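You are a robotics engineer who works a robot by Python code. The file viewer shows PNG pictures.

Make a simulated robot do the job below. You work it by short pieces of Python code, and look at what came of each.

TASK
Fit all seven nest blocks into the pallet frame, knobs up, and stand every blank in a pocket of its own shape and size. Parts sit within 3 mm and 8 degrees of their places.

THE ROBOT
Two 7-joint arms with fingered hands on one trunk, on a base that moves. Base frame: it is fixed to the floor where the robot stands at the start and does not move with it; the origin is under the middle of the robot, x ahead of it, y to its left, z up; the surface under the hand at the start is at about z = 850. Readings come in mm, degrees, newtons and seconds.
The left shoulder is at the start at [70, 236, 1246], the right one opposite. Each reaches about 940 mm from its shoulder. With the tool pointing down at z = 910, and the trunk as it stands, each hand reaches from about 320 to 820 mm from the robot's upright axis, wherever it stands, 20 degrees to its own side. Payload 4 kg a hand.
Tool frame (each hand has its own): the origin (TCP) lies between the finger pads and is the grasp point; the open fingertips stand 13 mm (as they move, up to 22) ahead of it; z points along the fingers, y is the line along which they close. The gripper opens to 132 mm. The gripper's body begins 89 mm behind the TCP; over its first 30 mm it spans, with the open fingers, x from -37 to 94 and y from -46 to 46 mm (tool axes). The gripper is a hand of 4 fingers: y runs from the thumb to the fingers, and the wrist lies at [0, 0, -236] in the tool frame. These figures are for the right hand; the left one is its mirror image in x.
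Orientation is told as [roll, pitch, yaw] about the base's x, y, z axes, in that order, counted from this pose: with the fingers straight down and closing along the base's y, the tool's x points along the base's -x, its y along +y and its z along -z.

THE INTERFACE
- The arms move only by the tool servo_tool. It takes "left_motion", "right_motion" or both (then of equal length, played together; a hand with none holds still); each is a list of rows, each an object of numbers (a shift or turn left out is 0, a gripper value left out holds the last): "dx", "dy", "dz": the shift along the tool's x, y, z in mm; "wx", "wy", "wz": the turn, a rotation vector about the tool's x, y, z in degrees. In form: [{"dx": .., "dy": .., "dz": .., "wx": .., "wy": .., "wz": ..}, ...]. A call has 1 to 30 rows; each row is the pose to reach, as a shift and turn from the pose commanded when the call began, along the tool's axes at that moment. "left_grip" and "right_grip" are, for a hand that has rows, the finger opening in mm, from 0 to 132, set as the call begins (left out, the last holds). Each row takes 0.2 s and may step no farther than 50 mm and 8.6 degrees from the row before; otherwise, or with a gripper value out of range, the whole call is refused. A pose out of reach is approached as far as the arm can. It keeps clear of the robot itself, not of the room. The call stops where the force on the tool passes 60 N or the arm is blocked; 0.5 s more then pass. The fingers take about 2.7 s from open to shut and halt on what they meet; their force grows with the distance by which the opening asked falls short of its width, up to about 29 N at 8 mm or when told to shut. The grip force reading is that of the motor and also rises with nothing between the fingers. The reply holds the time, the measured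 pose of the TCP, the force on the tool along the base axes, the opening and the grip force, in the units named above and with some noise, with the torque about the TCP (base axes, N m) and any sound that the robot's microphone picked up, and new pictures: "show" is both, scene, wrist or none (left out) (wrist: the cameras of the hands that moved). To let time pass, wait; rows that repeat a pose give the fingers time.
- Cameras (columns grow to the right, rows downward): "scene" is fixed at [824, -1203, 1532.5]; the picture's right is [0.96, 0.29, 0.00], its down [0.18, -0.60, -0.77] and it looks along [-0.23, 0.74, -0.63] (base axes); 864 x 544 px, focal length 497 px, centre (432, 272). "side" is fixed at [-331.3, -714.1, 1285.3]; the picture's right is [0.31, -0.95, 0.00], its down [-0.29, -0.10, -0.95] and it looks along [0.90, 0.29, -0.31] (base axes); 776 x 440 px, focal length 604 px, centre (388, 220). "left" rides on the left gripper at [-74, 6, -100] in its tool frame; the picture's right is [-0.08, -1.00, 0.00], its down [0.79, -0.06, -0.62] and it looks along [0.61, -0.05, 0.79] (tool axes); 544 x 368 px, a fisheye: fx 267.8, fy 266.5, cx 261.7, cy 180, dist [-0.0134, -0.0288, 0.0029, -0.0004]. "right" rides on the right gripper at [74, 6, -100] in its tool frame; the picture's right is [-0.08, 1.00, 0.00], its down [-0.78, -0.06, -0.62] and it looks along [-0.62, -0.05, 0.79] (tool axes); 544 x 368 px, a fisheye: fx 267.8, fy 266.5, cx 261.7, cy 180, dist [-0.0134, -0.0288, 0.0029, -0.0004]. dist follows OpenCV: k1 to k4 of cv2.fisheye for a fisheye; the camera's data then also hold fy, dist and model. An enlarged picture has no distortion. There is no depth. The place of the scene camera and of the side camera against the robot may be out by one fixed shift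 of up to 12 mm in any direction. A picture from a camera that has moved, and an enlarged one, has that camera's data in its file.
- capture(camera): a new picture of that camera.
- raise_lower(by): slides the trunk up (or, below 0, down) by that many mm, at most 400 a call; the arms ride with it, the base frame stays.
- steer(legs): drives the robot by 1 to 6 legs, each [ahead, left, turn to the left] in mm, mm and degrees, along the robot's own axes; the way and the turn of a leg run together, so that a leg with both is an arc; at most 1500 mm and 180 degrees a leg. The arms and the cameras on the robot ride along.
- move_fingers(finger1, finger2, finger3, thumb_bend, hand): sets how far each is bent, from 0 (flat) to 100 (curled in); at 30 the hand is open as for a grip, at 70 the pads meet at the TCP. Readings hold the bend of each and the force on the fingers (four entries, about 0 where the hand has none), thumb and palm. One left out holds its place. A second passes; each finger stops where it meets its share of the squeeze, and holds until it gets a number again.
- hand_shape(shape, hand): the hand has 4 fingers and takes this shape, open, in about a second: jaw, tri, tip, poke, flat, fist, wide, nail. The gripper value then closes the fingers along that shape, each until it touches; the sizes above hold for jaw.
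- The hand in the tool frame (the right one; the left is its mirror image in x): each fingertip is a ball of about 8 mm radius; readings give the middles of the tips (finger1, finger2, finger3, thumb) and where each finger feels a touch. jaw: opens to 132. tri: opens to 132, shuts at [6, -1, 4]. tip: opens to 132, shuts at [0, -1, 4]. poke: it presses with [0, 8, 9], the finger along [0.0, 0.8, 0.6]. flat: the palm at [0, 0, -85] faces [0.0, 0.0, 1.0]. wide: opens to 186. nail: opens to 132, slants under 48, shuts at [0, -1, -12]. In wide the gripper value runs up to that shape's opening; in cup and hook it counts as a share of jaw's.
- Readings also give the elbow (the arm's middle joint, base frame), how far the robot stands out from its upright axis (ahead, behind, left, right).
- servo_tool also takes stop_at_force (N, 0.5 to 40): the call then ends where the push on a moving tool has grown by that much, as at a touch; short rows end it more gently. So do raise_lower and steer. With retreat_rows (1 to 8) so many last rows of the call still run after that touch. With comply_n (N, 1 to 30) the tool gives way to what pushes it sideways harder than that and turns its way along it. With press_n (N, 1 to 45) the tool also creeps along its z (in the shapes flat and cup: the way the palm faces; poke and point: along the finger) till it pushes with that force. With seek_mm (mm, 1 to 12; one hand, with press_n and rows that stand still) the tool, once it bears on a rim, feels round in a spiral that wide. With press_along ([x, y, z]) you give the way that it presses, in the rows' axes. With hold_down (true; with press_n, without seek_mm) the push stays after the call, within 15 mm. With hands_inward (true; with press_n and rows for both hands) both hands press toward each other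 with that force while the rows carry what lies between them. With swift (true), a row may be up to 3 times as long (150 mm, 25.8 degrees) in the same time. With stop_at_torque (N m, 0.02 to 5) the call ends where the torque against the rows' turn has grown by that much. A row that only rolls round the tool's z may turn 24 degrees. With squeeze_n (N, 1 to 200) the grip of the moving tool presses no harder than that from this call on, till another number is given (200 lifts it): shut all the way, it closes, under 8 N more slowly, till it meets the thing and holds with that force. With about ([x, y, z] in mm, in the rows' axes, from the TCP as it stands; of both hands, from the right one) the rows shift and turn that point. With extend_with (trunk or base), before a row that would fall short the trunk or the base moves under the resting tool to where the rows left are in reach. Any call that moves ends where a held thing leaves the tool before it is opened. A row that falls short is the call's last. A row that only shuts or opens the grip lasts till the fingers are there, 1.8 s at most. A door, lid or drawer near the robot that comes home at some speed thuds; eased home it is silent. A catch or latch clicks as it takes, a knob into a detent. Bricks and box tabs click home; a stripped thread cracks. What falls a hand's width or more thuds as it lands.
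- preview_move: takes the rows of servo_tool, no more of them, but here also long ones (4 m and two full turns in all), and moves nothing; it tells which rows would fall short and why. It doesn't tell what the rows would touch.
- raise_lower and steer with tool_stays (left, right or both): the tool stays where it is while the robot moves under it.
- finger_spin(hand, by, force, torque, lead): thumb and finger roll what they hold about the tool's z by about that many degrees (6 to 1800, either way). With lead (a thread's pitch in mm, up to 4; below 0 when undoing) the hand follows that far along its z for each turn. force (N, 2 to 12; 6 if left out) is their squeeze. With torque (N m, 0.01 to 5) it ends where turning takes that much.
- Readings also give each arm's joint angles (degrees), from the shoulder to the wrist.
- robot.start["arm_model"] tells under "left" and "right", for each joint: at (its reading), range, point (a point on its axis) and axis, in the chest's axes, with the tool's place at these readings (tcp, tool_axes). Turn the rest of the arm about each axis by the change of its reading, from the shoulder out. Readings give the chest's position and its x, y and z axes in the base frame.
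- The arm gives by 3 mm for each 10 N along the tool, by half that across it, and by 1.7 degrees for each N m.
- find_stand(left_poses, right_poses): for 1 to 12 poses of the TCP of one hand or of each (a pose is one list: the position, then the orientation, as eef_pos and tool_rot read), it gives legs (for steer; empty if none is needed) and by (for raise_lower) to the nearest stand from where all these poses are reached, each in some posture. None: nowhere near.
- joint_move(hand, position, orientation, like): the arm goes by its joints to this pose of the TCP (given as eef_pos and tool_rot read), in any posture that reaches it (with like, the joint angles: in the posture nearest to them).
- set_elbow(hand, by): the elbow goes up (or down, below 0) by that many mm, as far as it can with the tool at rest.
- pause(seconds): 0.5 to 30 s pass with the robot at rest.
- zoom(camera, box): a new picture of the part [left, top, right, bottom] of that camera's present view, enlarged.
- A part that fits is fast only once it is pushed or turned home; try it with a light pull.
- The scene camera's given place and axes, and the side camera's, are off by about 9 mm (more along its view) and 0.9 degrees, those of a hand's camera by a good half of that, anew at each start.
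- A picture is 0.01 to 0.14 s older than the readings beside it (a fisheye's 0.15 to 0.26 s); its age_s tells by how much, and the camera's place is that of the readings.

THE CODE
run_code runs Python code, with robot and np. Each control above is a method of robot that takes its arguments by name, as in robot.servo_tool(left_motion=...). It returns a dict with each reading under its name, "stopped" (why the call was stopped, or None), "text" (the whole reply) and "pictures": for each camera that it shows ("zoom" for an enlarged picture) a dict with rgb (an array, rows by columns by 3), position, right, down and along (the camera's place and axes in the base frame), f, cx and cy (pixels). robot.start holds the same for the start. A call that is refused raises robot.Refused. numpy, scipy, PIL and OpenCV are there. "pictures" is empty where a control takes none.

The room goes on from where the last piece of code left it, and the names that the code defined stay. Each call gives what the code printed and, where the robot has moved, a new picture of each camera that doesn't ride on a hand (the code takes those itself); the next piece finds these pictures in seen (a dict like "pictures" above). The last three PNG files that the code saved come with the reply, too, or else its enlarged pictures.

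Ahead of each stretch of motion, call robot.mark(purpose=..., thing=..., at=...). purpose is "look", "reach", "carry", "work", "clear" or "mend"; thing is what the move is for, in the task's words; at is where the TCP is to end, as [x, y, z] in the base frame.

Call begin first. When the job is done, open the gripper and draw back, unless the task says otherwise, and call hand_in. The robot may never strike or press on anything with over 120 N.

Request:
begin()

```text
The code runs in /workdir/runs/start0.
t: 0.0
left_eef_pos: [560.2, -3.9, 1128.8]
left_tool_rot: [0.0, 0.1, 0.1]
left_ft_force: [0.5, -0.2, 0.3]
left_moment: [-0.03, -0.01, 0.01]
left_grip_width: 131.7
left_grip_force: 0.0
left_shape: jaw
left_bend: [30.0, 30.0, 30.0, 30.0]
left_finger forces: [0.1, 0.1, 0.0, 0.0, 0.1, 0.0]
left_fingertips: [[-22.7, 74.5, 5.0], [0.4, 73.9, 5.3], [22.4, 73.8, 5.6], [0.3, -76.0, 3.9]]
left_joint angles: [124.5, 2.1, -109.8, 73.2, -83.7, 38.0, -112.8]
left_elbow: [362.9, 219.7, 1433.9]
right_eef_pos: [399.6, -469.4, 1173.7]
right_tool_rot: [0.0, -0.1, 0.0]
right_ft_force: [0.0, -0.1, 0.6]
right_moment: [0.0, -0.01, 0.02]
right_grip_width: 131.7
right_grip_force: 0.1
right_shape: jaw
right_bend: [30.0, 30.0, 30.0, 30.0]
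right_finger forces: [0.0, 0.1, 0.0, 0.0, 0.0, 0.1]
right_fingertips: [[22.6, 74.1, 5.0], [-0.1, 74.3, 5.0], [-23.4, 73.7, 4.4], [-0.2, -75.0, 4.1]]
right_joint angles: [0.6, 133.4, 6.6, 109.0, -79.3, 42.8, 25.6]
right_elbow: [96.7, -484.2, 1487.3]
trunk travel left (down, up): [-725.0, 215.0]
robot x, y, heading: [-1.6, -3.5, -0.1]
stands out: [660.0, 288.0, 301.0, 569.0]
chest position: [3.4, -1.8, 1244.8]
chest axes: [[1.0, 0.0, -0.0031], [0.0, 1.0, 0.0017], [0.0031, -0.0017, 1.0]]
at 0 s; pictures: scene, side
```

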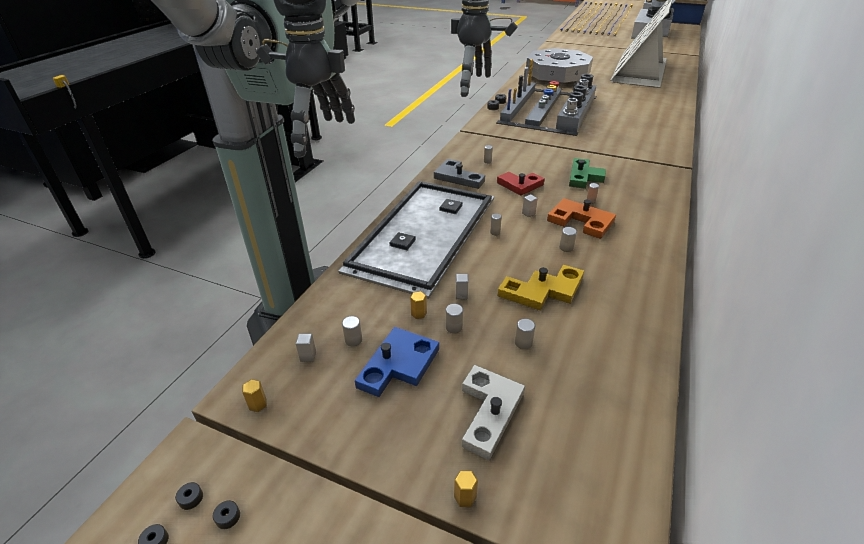

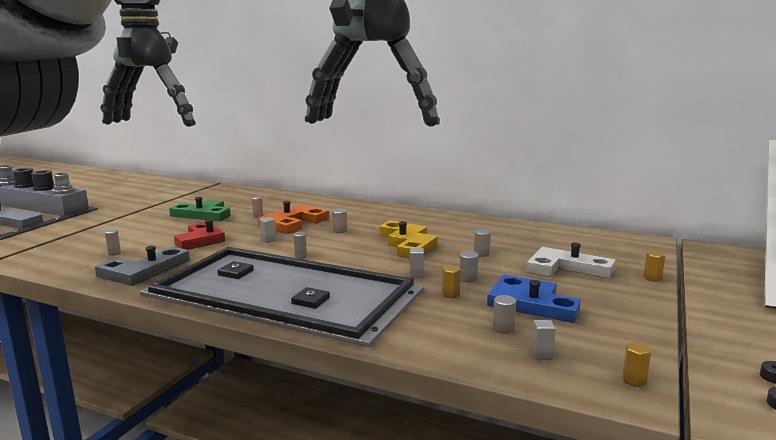

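```python
import numpy as np, cv2, json
from PIL import Image
print(robot.start.keys())
for k,v in robot.start['pictures'].items():
    print(k,{a:b for a,b in v.items() if a!='rgb'})
P0={}
for c in ['left','right']:
    r=robot.capture(camera=c)
    P0[c]=r['pictures'][c]
    print(c,{a:b for a,b in P0[c].items() if a!='rgb'})
    Image.fromarray(P0[c]['rgb']).resize((1088,736),Image.LANCZOS).save(c+'0.png')
print(robot.start['arm_model'])
```

```text
dict_keys(['stopped', 'text', 't', 'left_eef_pos', 'left_tool_rot', 'left_ft_force', 'left_moment', 'left_grip_width', 'left_grip_force', 'left_shape', 'left_bend', 'left_finger forces', 'left_fingertips', 'left_joint angles', 'left_elbow', 'right_eef_pos', 'right_tool_rot', 'right_ft_force', 'right_moment', 'right_grip_width', 'right_grip_force', 'right_shape', 'right_bend', 'right_finger forces', 'right_fingertips', 'right_joint angles', 'right_elbow', 'trunk travel left (down, up)', 'robot x, y, heading', 'stands out', 'chest position', 'chest axes', 'pictures', 'arm_model'])
scene {'position': array([  824. , -1203. ,  1532.5]), 'right': array([0.9567, 0.2911, 0.    ]), 'down': array([ 0.184 , -0.6048, -0.7748]), 'along': array([-0.2255,  0.7413, -0.6322]), 'f': 496.8, 'cx': 432.0, 'cy': 272.0, 'age_s': 0.069}
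right {'position': array([ 325. , -462.9, 1274.8]), 'right': array([0.0758, 0.9971, 0.0015]), 'down': array([ 0.7855, -0.0606,  0.6159]), 'along': array([ 0.6141, -0.0455, -0.7878]), 'f': 267.8, 'cx': 261.7, 'cy': 180.0, 'fy': 266.5, 'dist': array([-0.0134, -0.0288,  0.0029, -0.0004]), 'model': 'fisheye', 'age_s': 0.195}
left {'position': array([ 632.7,    2.2, 1229.5]), 'right': array([ 0.0774, -0.997 , -0.0012]), 'down': array([-0.7834, -0.0615,  0.6185]), 'along': array([-0.6167, -0.0471, -0.7858]), 'f': 267.8, 'cx': 261.7, 'cy': 180.0, 'fy': 266.5, 'dist': array([-0.0134, -0.0288,  0.0029, -0.0004]), 'model': 'fisheye', 'age_s': 0.172}
side {'position': array([-331.3, -714.1, 1285.3]), 'right': array([ 0.3101, -0.9507,  0.    ]), 'down': array([-0.2944, -0.096 , -0.9508]), 'along': array([ 0.904 ,  0.2948, -0.3097]), 'f': 604.4, 'cx': 388.0, 'cy': 220.0, 'age_s': 0.067}
left {'position': array([ 632.7,    2.2, 1229.5]), 'right': array([ 0.0774, -0.997 , -0.0012]), 'down': array([-0.7834, -0.0615,  0.6185]), 'along': array([-0.6167, -0.0471, -0.7858]), 'f': 267.8, 'cx': 261.7, 'cy': 180.0, 'fy': 266.5, 'dist': array([-0.0134, -0.0288,  0.0029, -0.0004]), 'model': 'fisheye', 'age_s': 0.172}
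right {'position': array([ 325. , -462.9, 1274.8]), 'right': array([0.0758, 0.9971, 0.0015]), 'down': array([ 0.7855, -0.0606,  0.6159]), 'along': array([ 0.6141, -0.0455, -0.7878]), 'f': 267.8, 'cx': 261.7, 'cy': 180.0, 'fy': 266.5, 'dist': array([-0.0134, -0.0288,  0.0029, -0.0004]), 'model': 'fisheye', 'age_s': 0.195}
{'left': {'at': [124.5, 2.09, -109.83, 73.24, -83.66, 38.01, -112.83], 'range': [[-66.0, 170.0], [-23.0, 147.0], [-147.0, 147.0], [2.0, 144.0], [-84.0, 84.0], [-115.0, 115.0], [-172.0, 172.0]], 'point': [[66.2, 164.4, 0.2], [66.2, 237.6, 0.1], [151.8, 241.5, 59.3], [358.6, 221.1, 189.5], [507.0, -18.6, 185.6], [551.8, 0.1, 124.0], [552.1, -0.1, 69.0]], 'axis': [[0.0, -1.0, 0.0017], [-0.569, 0.0014, 0.8224], [-0.8218, -0.0374, -0.5685], [0.5251, 0.3377, -0.7812], [-0.7231, -0.307, -0.6187], [-0.388, 0.9216, -0.0038], [-0.0049, 0.0021, 1.0]], 'slides': [False, False, False, False, False, False, False], 'tcp': [553.0, -0.4, -112.4], 'tool_axes': [[-1.0, 0.0, -0.0049], [0.0, 1.0, -0.0021], [0.0049, -0.0021, -1.0]]}, 'right': {'at': [0.65, 133.41, 6.56, 108.97, -79.33, 42.79, 25.56], 'range': [[-66.0, 170.0], [-23.0, 147.0], [-147.0, 147.0], [2.0, 144.0], [-84.0, 84.0], [-115.0, 115.0], [-172.0, 172.0]], 'point': [[66.2, -160.2, 0.8], [66.2, -233.4, 0.9], [65.1, -309.0, 72.6], [93.9, -482.9, 243.0], [367.5, -416.7, 227.5], [390.8, -464.9, 170.2], [391.0, -465.1, 115.2]], 'axis': [[0.0, -1.0, 0.0017], [-0.9999, 0.0, -0.0144], [-0.0099, -0.7253, 0.6884], [-0.1247, 0.6839, 0.7188], [0.3132, -0.6603, 0.6826], [0.9021, 0.4315, 0.0035], [0.0051, -0.0025, -1.0]], 'slides': [False, False, False, False, False, False, False], 'tcp': [392.0, -465.5, -66.2], 'tool_axes': [[-1.0, 0.0, -0.0051], [0.0, 1.0, -0.0025], [0.0051, -0.0025, -1.0]]}}
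at 0 s; pictures: left0.png, right0.png
```

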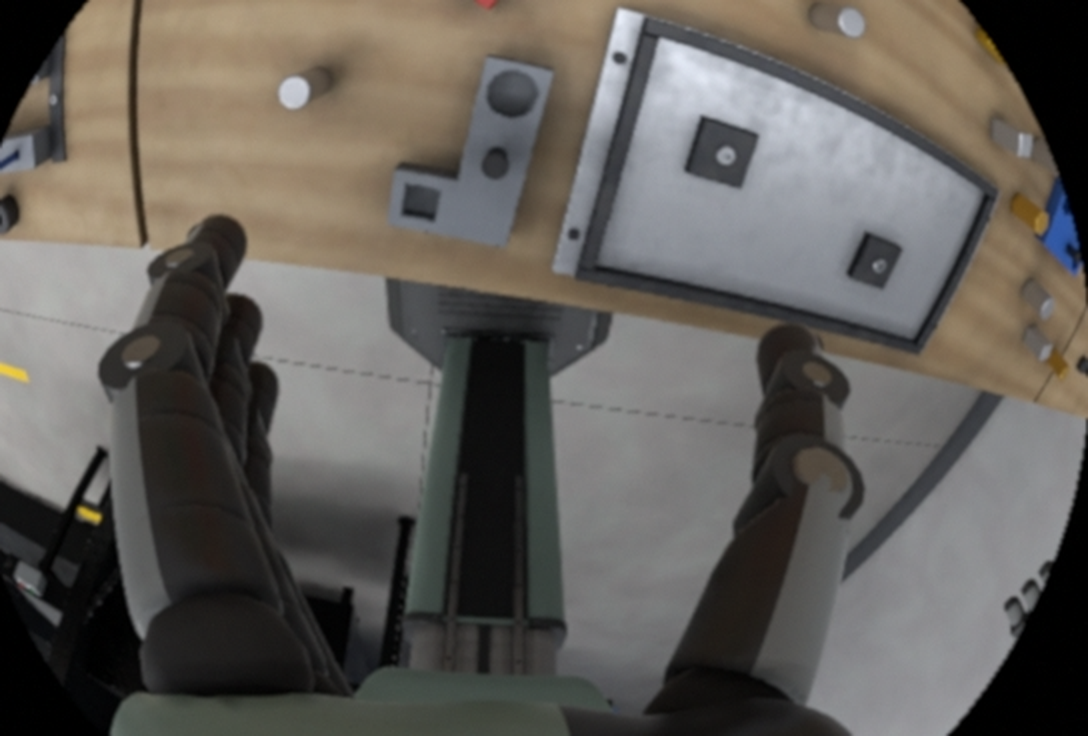

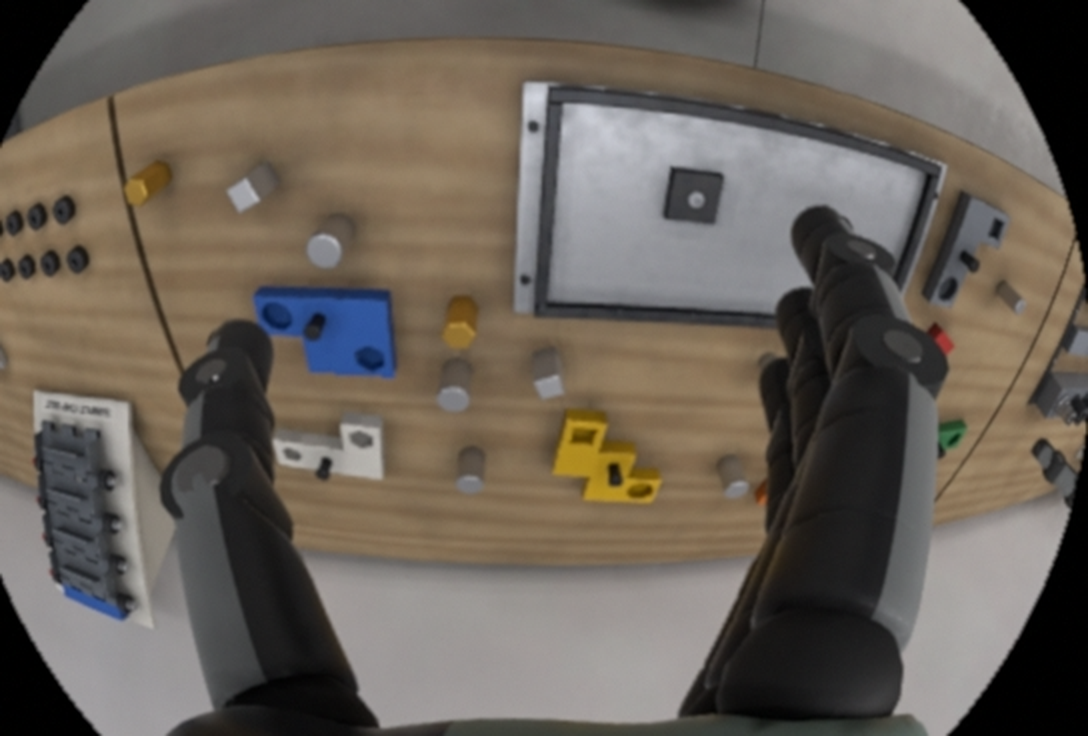

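```python
Z={}
def zoom(cam,box,name=None,save=True):
    r=robot.zoom(camera=cam,box=box)
    p=r['pictures']['zoom']
    if name: 
        Z[name]=p
        if save: Image.fromarray(p['rgb']).save(name+'.png')
    return p
p=zoom('scene',[420,130,640,270],'s1')
print(p['rgb'].shape,{a:b for a,b in p.items() if a!='rgb'})
p=zoom('scene',[330,170,550,310],'s2')
p=zoom('scene',[330,250,610,430],'s3')
```

```text
(544, 864, 3) {'position': array([  824. , -1203. ,  1532.5]), 'right': array([0.9567, 0.2911, 0.    ]), 'down': array([ 0.184 , -0.6048, -0.7748]), 'along': array([-0.2255,  0.7413, -0.6322]), 'f': 1930.3, 'cx': 51.2, 'cy': 551.8, 'age_s': 0.069}
at 0 s; pictures: s1.png, s2.png, s3.png
```

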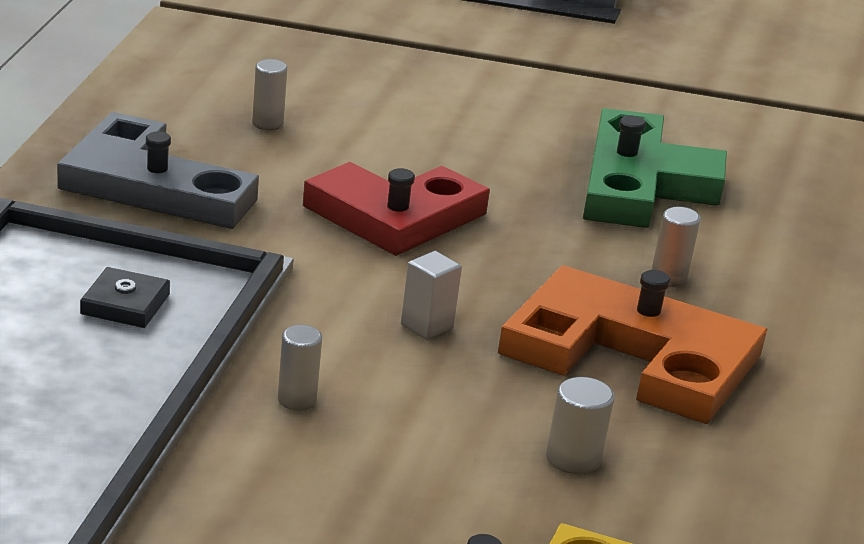

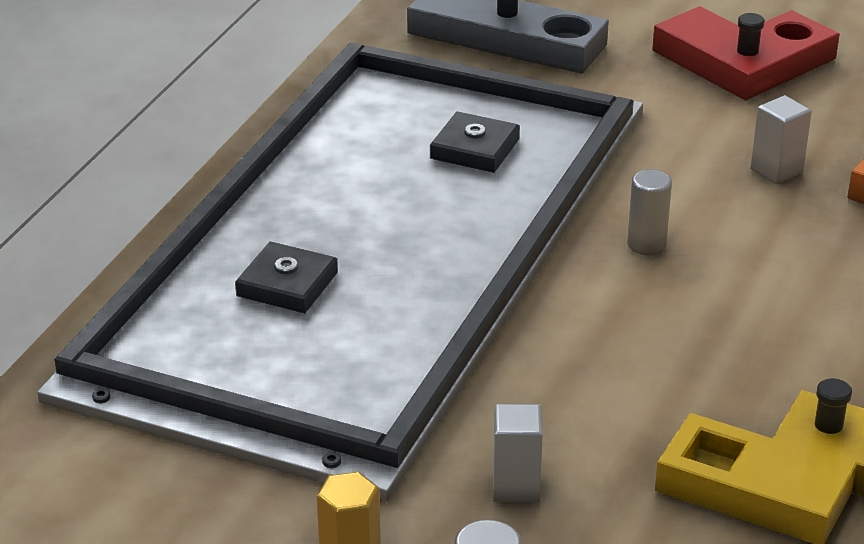

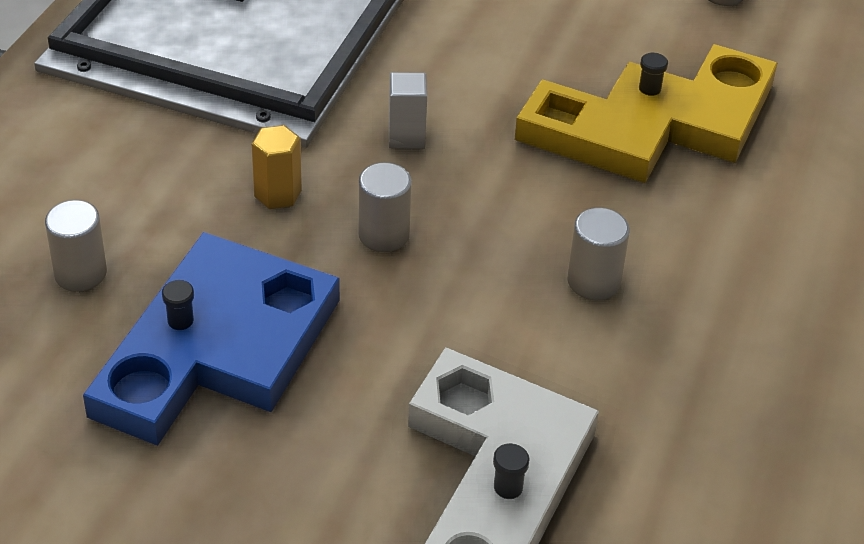

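```python
p=zoom('scene',[220,310,560,524],'s4')
p=zoom('side',[80,170,360,330],'d1')
p=zoom('side',[370,200,690,400],'d2')
```

```text
at 0 s; pictures: s4.png, d1.png, d2.png
```

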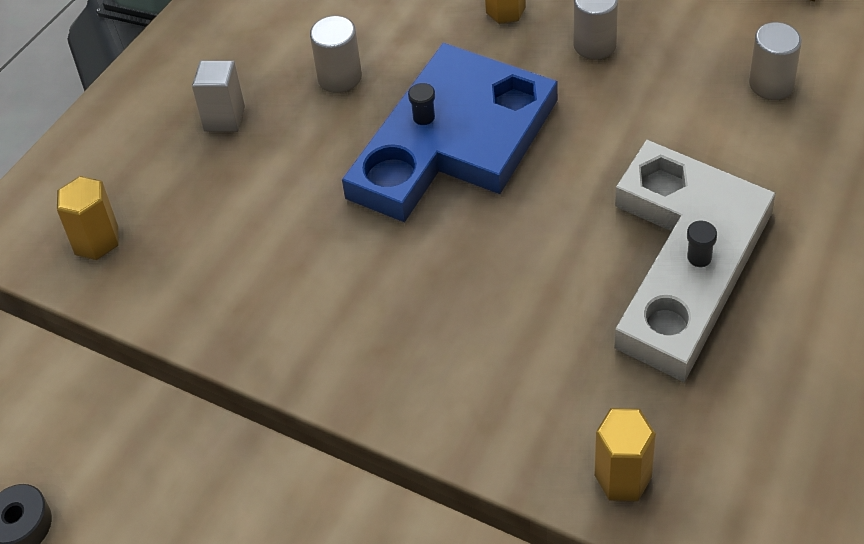

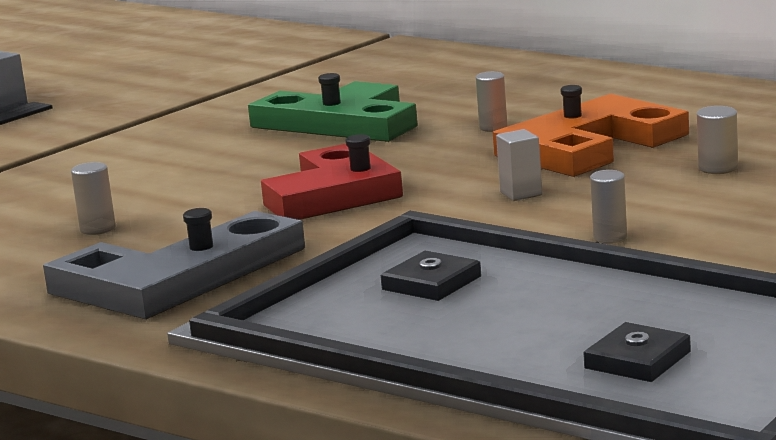

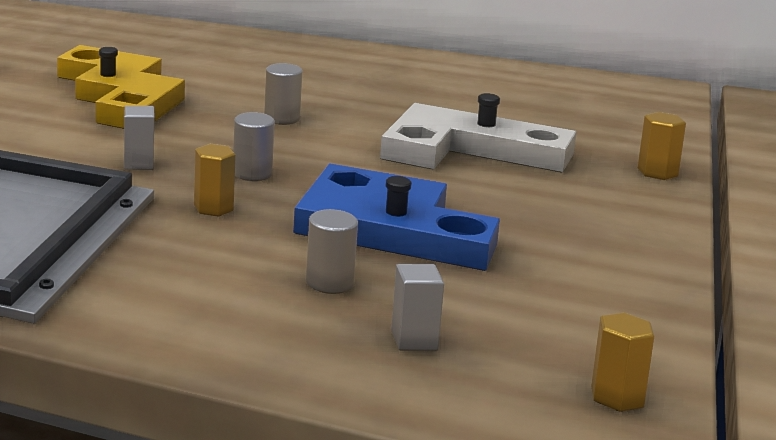

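```python
import pickle
def mosaic(cam,x0,y0,x1,y1,S=6):
    base=robot.capture(camera=cam)['pictures'][cam]
    H,W=base['rgb'].shape[:2]
    w,h=W/S,H/S
    out=np.zeros((int((y1-y0)*S),int((x1-x0)*S),3),np.uint8)
    F=base['f']*S; CX=(base['cx']-x0)*S; CY=(base['cy']-y0)*S
    ys=np.arange(y0,y1,h-6); xs=np.arange(x0,x1,w-6)
    for y in ys:
        for x in xs:
            xx=min(x,W-w); yy=min(y,H-h)
            p=robot.zoom(camera=cam,box=[float(xx),float(yy),float(xx+w),float(yy+h)])['pictures']['zoom']
            s=F/p['f']
            M=np.array([[s,0,CX-s*p['cx']+0.5*s-0.5],[0,s,CY-s*p['cy']+0.5*s-0.5]])
            im=cv2.warpAffine(p['rgb'],M,(out.shape[1],out.shape[0]),flags=cv2.INTER_LINEAR)
            m=cv2.warpAffine(np.full(p['rgb'].shape[:2],255,np.uint8),M,(out.shape[1],out.shape[0]),flags=cv2.INTER_LINEAR)
            out[m==255]=im[m==255]
    d=dict(base); d['rgb']=out; d['f']=F; d['cx']=CX; d['cy']=CY
    return d
MS=mosaic('scene',220,130,640,520)
MD=mosaic('side',80,180,690,400)
print(MS['rgb'].shape,MD['rgb'].shape)
pickle.dump((MS,MD,P0),open('m0.pkl','wb'))
Image.fromarray(MS['rgb']).save('MS.png'); Image.fromarray(MD['rgb']).save('MD.png')
def proj(c,P):
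    P=np.asarray(P,float)
    d=P-c['position']
    x=d@c['right']; y=d@c['down']; z=d@c['along']
    if c.get('model')=='fisheye':
        r=np.hypot(x,y); th=np.arctan2(r,z); k=c['dist']
        td=th*(1+k[0]*th**2+k[1]*th**4+k[2]*th**6+k[3]*th**8)
        s=td/np.maximum(r,1e-9)
        return np.stack([c['cx']+c['f']*x*s,c['cy']+c['fy']*y*s],-1)
    return np.stack([c['cx']+c['f']*x/z,c['cy']+c.get('fy',c['f'])*y/z],-1)
def ortho(c,z,xr,yr,res=1.0):
    # picture: up = +x, left = +y
    xs=np.arange(xr[1],xr[0],-res); ys=np.arange(yr[1],yr[0],-res)
    X,Y=np.meshgrid(xs,ys,indexing='ij')
    uv=proj(c,np.stack([X,Y,np.full_like(X,z)],-1)).astype(np.float32)-0.5
    return cv2.remap(c['rgb'],uv[...,0],uv[...,1],cv2.INTER_LINEAR)
o=ortho(MS,868,(250,850),(-850,250),0.7)
Image.fromarray(o).save('o1.png')
```

```text
(2340, 2520, 3) (1320, 3660, 3)
at 0 s; pictures: o1.png
```

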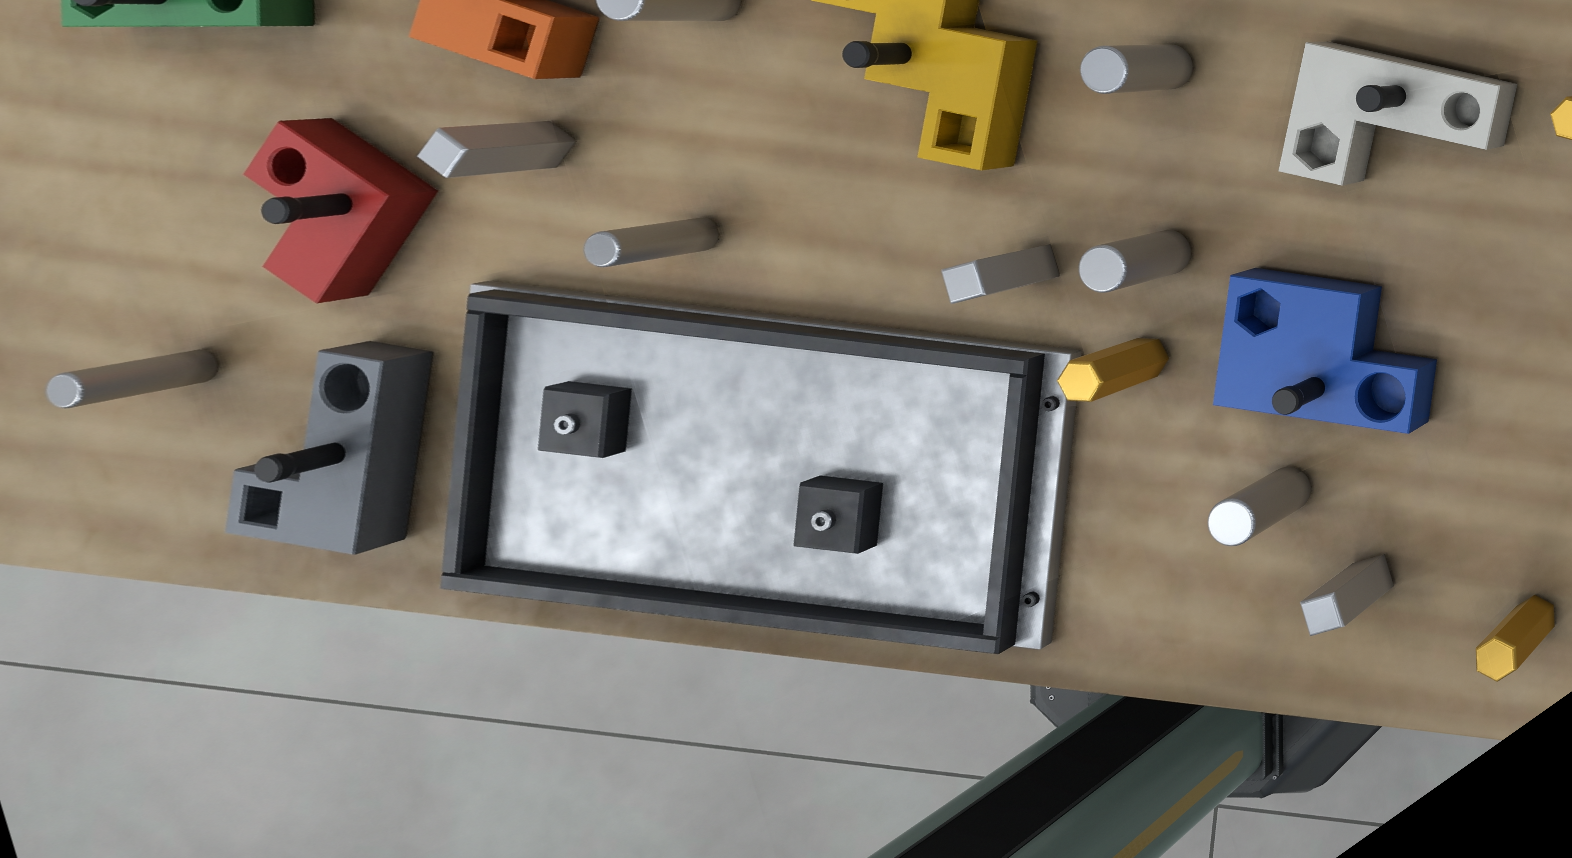

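```python
p=zoom('right',[240,20,490,190],'r1')
print(p['rgb'].shape,{a:b for a,b in p.items() if a!='rgb'})
p=zoom('right',[50,60,290,260],'r2')
p=zoom('left',[180,0,420,170],'l1')
print(p['rgb'].shape,{a:b for a,b in p.items() if a!='rgb'})
```

```text
(544, 544, 3) {'position': array([ 325. , -462.9, 1274.8]), 'right': array([0.0758, 0.9971, 0.0015]), 'down': array([ 0.7855, -0.0606,  0.6159]), 'along': array([ 0.6141, -0.0455, -0.7878]), 'f': 317.9, 'cx': 29.7, 'cy': 444.5, 'age_s': 0.195}
(544, 544, 3) {'position': array([ 632.7,    2.2, 1229.5]), 'right': array([ 0.0774, -0.997 , -0.0012]), 'down': array([-0.7834, -0.0615,  0.6185]), 'along': array([-0.6167, -0.0471, -0.7858]), 'f': 431.0, 'cx': 166.2, 'cy': 495.8, 'age_s': 0.172}
at 0 s; pictures: r1.png, r2.png, l1.png
```

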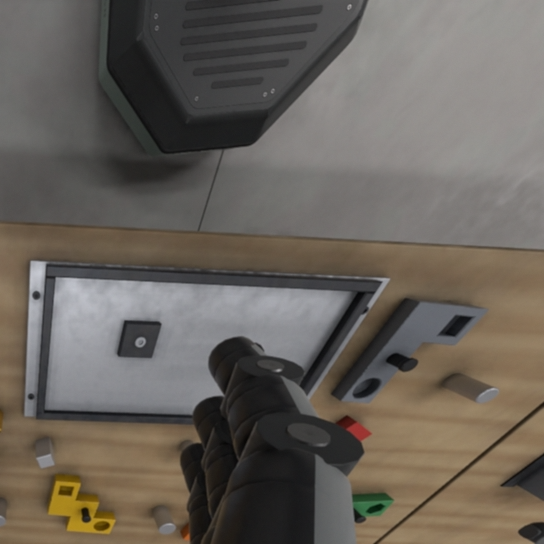

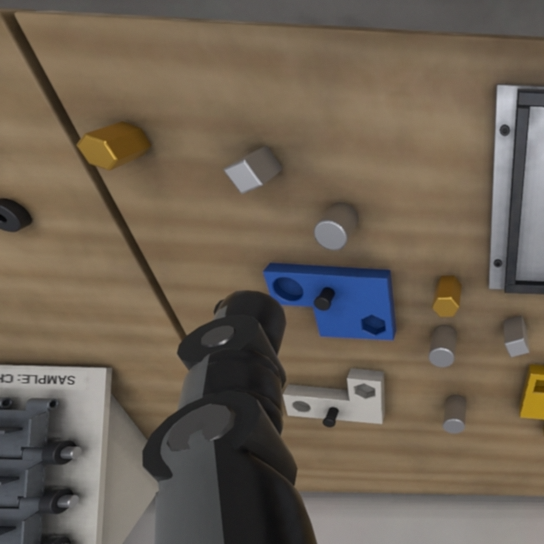

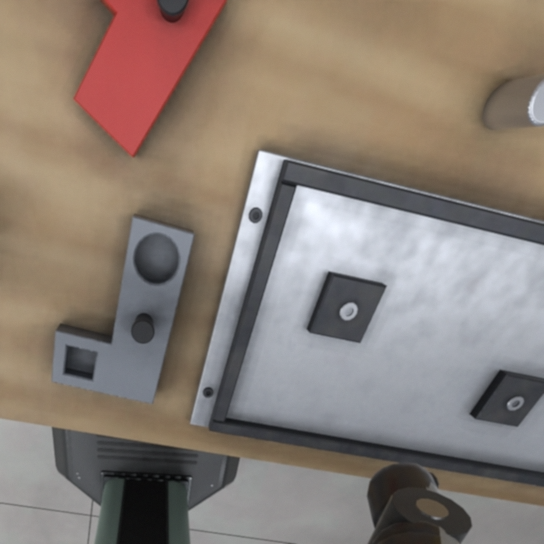

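```python
from scipy.spatial.transform import Rotation as Rot
from scipy.optimize import least_squares
obs={
's1':{'g0':(58,163),'g1':(235,200),'g2':(258,176),'g3':(115,113),'g4':(165,124),
      'gk':(158,138),'rk':(401,175),'nk':(631,122),'ok':(654,277),'c1':(271,65),'c2':(681,215),'c3':(301,335),'c4':(586,392),'q1':(434,264),
      'r0':(397,232),'r1':(303,181),'r2':(349,162),'r3':(489,189),'r4':(442,166),
      'n0':(584,195),'n1':(652,199),'n2':(604,109),'n3':(664,112),'n4':(727,150),'n5':(725,177),
      'o0':(499,328),'o1':(566,348),'o2':(565,265),'o3':(767,328),'o4':(711,396),'o5':(640,374)},
'd1':{'g0':(142,289),'g1':(303,220),'g2':(255,211),'g3':(45,264),'g4':(101,245),'f0':(190,319),'f1':(408,211),'sA':(430,262),'sB':(637,337),
      'gk':(198,213),'rk':(357,139),'nk':(329,77),'ok':(571,88),'c1':(90,169),'c2':(490,76),'c3':(608,176),'c4':(717,112),'q1':(518,134),
      'r0':(401,171),'r1':(281,193),'r2':(262,179),'n0':(387,120),'n2':(248,105),'n1':(416,104),'o1':(573,148),'o4':(689,110),'o5':(651,123)},
'l1':{'g0':(153,402),'g1':(193,232),'g2':(132,216),'g3':(52,381),'g4':(55,331),'f1':(284,161),'f0':(209,428),'sA':(348,311),'sB':(515,403),'r1':(133,153),'r2':(74,98),'gk':(142,325)},
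's2':{'f0':(350,43),'f1':(633,98),'f2':(397,452),'f3':(55,358),'sA':(475,129),'sB':(286,264)},
'r1':{'f3':(46,265),'f0':(381,282),'sB':(141,342),'g3':(487,309),'g0':(420,302),'c1':(487,395),'gk':(409,364)},
's4':{'b0':(444,43),'b1':(557,81),'b2':(343,179),'b3':(404,200),'b4':(502,173),'w0':(647,139),'w1':(774,193),'w2':(687,361),'w3':(616,327),'w4':(616,186),
      'h1':(81,194),'h2':(625,432),'q2':(215,72),'c5':(334,32),'c6':(777,40),'bk':(421,92),'wk':(702,233)},
'd2':{'b0':(294,206),'b1':(329,164),'b2':(488,237),'b3':(499,216),'b4':(447,183),'w0':(381,136),'w1':(416,103),'w2':(576,130),'w3':(565,146),'w4':(434,143),
      'h1':(625,326),'h2':(663,119),'q2':(420,273),'c5':(333,220),'c6':(284,70),'bk':(398,182),'wk':(489,98),'h3':(215,151),'c7':(254,120),'q3':(139,111),'yk':(108,51),'f2':(132,174)},
's3':{'h3':(276,139),'c7':(385,180),'q3':(408,84),'yk':(654,61)},
'r2':{'b0':(390,277),'b1':(394,339),'b2':(264,272),'b3':(271,305),'b4':(320,336),'w0':(382,379),'w1':(383,423),'w2':(287,415),'w3':(283,393),'w4':(348,377),
      'h1':(97,152),'q2':(243,176),'c5':(331,234),'c6':(454,425),'c7':(441,356),'h3':(446,307),'q3':(517,348),'f3':(518,90)}}
camof={'s':'scene','d':'side','l':'left','r':'right'}
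def ray(c,uv):
    d=c['along']+c['right']*(uv[0]-c['cx'])/c['f']+c['down']*(uv[1]-c['cy'])/c['f']
    return d/np.linalg.norm(d)
def tri(l):
    A=np.zeros((3,3));b=np.zeros(3)
    for c,uv in l:
        d=ray(c,uv);M=np.eye(3)-np.outer(d,d);A+=M;b+=M@c['position']
    return np.linalg.solve(A,b)
def corr(c,p):
    d=dict(c);R=Rot.from_rotvec(np.radians(p[3:6])).as_matrix()
    d['position']=c['position']+p[:3]
    for k in('right','down','along'): d[k]=R@c[k]
    return d
names=sorted({n for o in obs.values() for n in o if sum(n in q for q in obs.values())>=2})
X0=np.array([tri([(Z[k],o[n]) for k,o in obs.items() if n in o]) for n in names])
cams=['scene','side','left','right']
sig=np.array([[9,9,9,.6,.6,.6]]*2+[[3.5,3.5,3.5,.35,.35,.35]]*2)
def res(v):
    cp=v[:24].reshape(4,6);X=v[24:].reshape(-1,3);r=[(cp/sig).ravel()]
    for k,o in obs.items():
        c=corr(Z[k],cp[cams.index(camof[k[0]])])
        ns=[n for n in o if n in names]
        r.append(((proj(c,X[[names.index(n) for n in ns]])-np.array([o[n] for n in ns])-0.5)/1.0).ravel())
    zs=X[[i for i,n in enumerate(names) if n[0] in 'grnobw' and n[1]!='k'],2]
    r.append((zs-zs.mean())/0.5)
    return np.concatenate(r)
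s=least_squares(res,np.r_[np.zeros(24),X0.ravel()],loss='soft_l1')
np.set_printoptions(precision=2,suppress=True,linewidth=150)
CP=s.x[:24].reshape(4,6);print(CP,np.sqrt(np.mean(s.fun**2)))
XX=dict(zip(names,s.x[24:].reshape(-1,3)))
for n in names: print(n,XX[n])
```

```text
[[-0.19  2.05 -7.74  0.23  0.54  0.  ]
 [ 3.08 -4.71 -8.82  0.36 -0.39 -0.33]
 [ 1.35  0.21  2.7  -0.1  -0.09 -0.19]
 [-1.9   0.12 -0.3   0.3  -0.28  0.33]] 1.5308491782506453
b0 [ 563.7  -598.93  871.18]
b1 [ 653.08 -612.53  871.08]
b2 [ 545.01 -734.83  871.59]
b3 [ 588.88 -741.07  872.02]
b4 [ 641.51 -702.32  871.34]
bk [ 574.83 -670.21  895.2 ]
c1 [581.8  146.15 897.7 ]
c2 [887.37  -4.39 898.01]
c3 [ 676.28 -216.92  897.52]
c4 [ 845.14 -231.09  897.59]
c5 [ 495.34 -634.53  895.8 ]
c6 [ 796.27 -553.21  895.72]
c7 [ 663.99 -550.34  896.5 ]
f0 [433.11 -54.3  868.34]
f1 [638.18 -76.51 869.28]
f2 [ 593.54 -468.37  868.53]
f3 [ 387.56 -445.33  869.07]
g0 [458.1    1.48 871.45]
g1 [593.29 -20.64 871.92]
g2 [599.86  23.25 871.34]
g3 [473.56  90.75 871.38]
g4 [515.98  83.87 871.04]
gk [529.46  12.53 895.79]
h1 [ 403.68 -810.22  896.12]
h2 [ 763.47 -863.06  895.5 ]
h3 [ 589.09 -534.28  897.36]
n0 [823.92  58.63 871.16]
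n1 [870.02  60.22 871.71]
n2 [826.9  198.57 871.2 ]
nk [846.95 128.22 896.45]
o1 [ 827.7  -112.83  867.11]
o4 [ 917.77 -175.14  872.12]
o5 [ 875.73 -159.83  871.34]
ok [875.1  -87.65 896.99]
q1 [ 740.88 -111.45  898.43]
q2 [ 433.68 -694.75  896.7 ]
q3 [ 655.22 -457.61  897.19]
r0 [707.14 -28.45 871.35]
r1 [633.82  24.15 871.65]
r2 [658.52  60.64 871.66]
rk [702.01   4.47 896.07]
sA [ 549.01 -149.3   872.69]
sB [ 482.29 -327.5   872.36]
w0 [ 725.5  -645.79  870.98]
w1 [ 813.99 -667.09  871.32]
w2 [ 784.63 -799.64  871.56]
w3 [ 740.7  -789.77  871.5 ]
w4 [ 715.52 -689.44  871.35]
wk [ 777.49 -728.26  894.88]
yk [ 806.57 -386.25  895.43]
at 0 s; pictures: none, as the robot has not moved
```

```python
o=ortho(corr(MS,CP[0]),871.4,(350,980),(-920,260),0.75)
o=o.copy()
for x in range(400,1000,100):
    r=int((980-x)/.75); cv2.line(o,(0,r),(15,r),(255,255,255),1); cv2.putText(o,str(x),(16,r+4),0,0.4,(255,255,255))
for y in range(-900,300,100):
    c=int((260-y)/.75); cv2.line(o,(c,0),(c,15),(255,255,255),1); cv2.putText(o,str(y),(c-10,26),0,0.4,(255,255,255))
Image.fromarray(o).save('o1.png')
```

```text
at 0 s; pictures: o1.png
```

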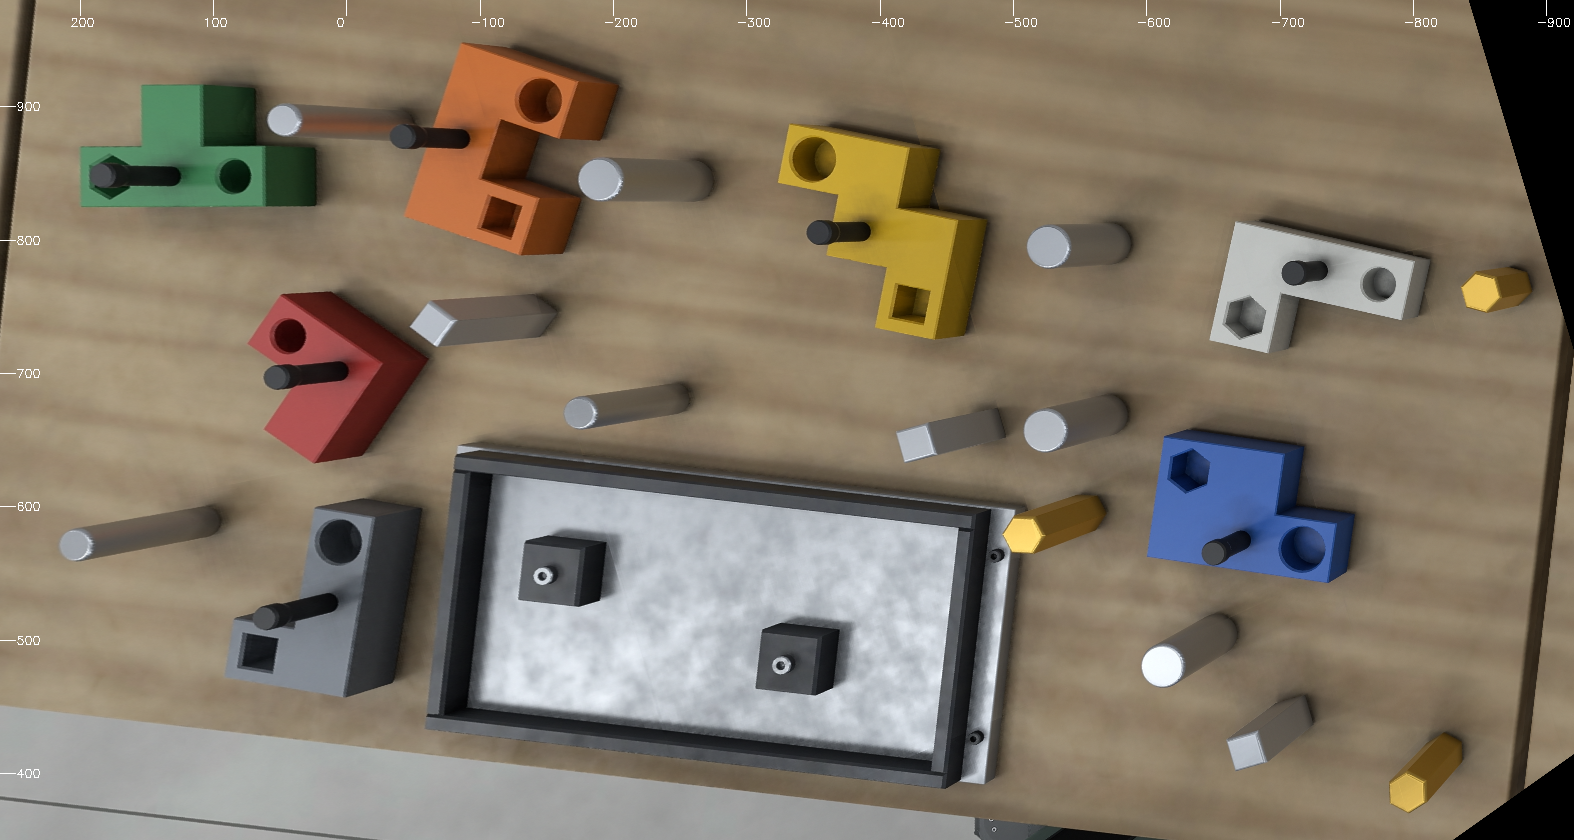

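```python
BL={
'gray':dict(cells=[(-1,0),(0,0),(1,0),(-1,1)],pk={(1,0):'L',(-1,1):'Q'},pose=[529.5,12.5,-9.3]),
'red':dict(cells=[(0,0),(1,0),(0,1)],pk={(1,0):'S'},pose=[702,4.5,54.3]),
'green':dict(cells=[(0,-1),(0,0),(0,1),(1,0)],pk={(0,1):'H',(0,-1):'S'},pose=[847,128,-0.5]),
'orange':dict(cells=[(-1,0),(0,0),(1,0),(-1,-1),(1,-1)],pk={(-1,-1):'Q',(1,-1):'L'},pose=[875,-88,-18.5]),
'yellow':dict(cells=[(1,1),(1,0),(0,0),(0,-1),(-1,-1)],pk={(1,1):'L',(-1,-1):'Q'},pose=[806.6,-386,-11.5]),
'blue':dict(cells=[(0,1),(0,0),(0,-1),(1,1),(1,0)],pk={(0,-1):'L',(1,1):'H'},pose=[574.8,-670,-8]),
'white':dict(cells=[(0,1),(0,0),(0,-1),(-1,1)],pk={(0,-1):'S',(-1,1):'H'},pose=[777.5,-728,-12.7])}
stops={(2,6),(1,2)}
free={(i,j) for i in range(4) for j in range(8)}-stops
def rotc(c,k):
    for _ in range(k%4): c=(-c[1],c[0])
    return c
pl={n:[(k,o,frozenset((o[0]+rotc(c,k)[0],o[1]+rotc(c,k)[1]) for c in b['cells'])) for k in range(4) for o in free] for n,b in BL.items()}
pl={n:[p for p in l if p[2]<=free] for n,l in pl.items()}
sols=[]
def rec(rem,left,cur):
    if not rem: sols.append(dict(cur)); return
    c=min(rem)
    for n in left:
        for p in pl[n]:
            if c in p[2] and p[2]<=rem:
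                cur[n]=p; rec(rem-p[2],left-{n},cur); del cur[n]
rec(frozenset(free),frozenset(BL),{})
print(len(sols))
for s_ in sols:
    for i in range(3,-1,-1):
        print(' '.join(next((n[:3]+('*' if p[1]==(i,j) else ' ') for n,p in s_.items() if (i,j) in p[2]),'####') for j in range(7,-1,-1)))
    print({n:(p[0]*90,p[1]) for n,p in s_.items()})
```

```text
1
red* red  gre  gre* gre  gra  gra* gra 
red  #### yel  gre  ora  ora* ora  gra 
blu  blu  yel  yel* ora  #### ora  whi 
blu  blu* blu  yel  yel  whi  whi* whi 
{'white': (180, (0, 1)), 'yellow': (180, (1, 4)), 'blue': (0, (0, 6)), 'orange': (270, (2, 2)), 'gray': (90, (3, 1)), 'green': (180, (3, 4)), 'red': (180, (3, 7))}
at 0 s; pictures: none, as the robot has not moved
```

```python
SOL=sols[0]
p=zoom('side',[270,0,480,135],'hd1')
p=zoom('scene',[250,20,400,165],'hs1')
p=zoom('scene',[410,0,560,100],'hs2')
```

```text
at 0 s; pictures: hd1.png, hs1.png, hs2.png
```

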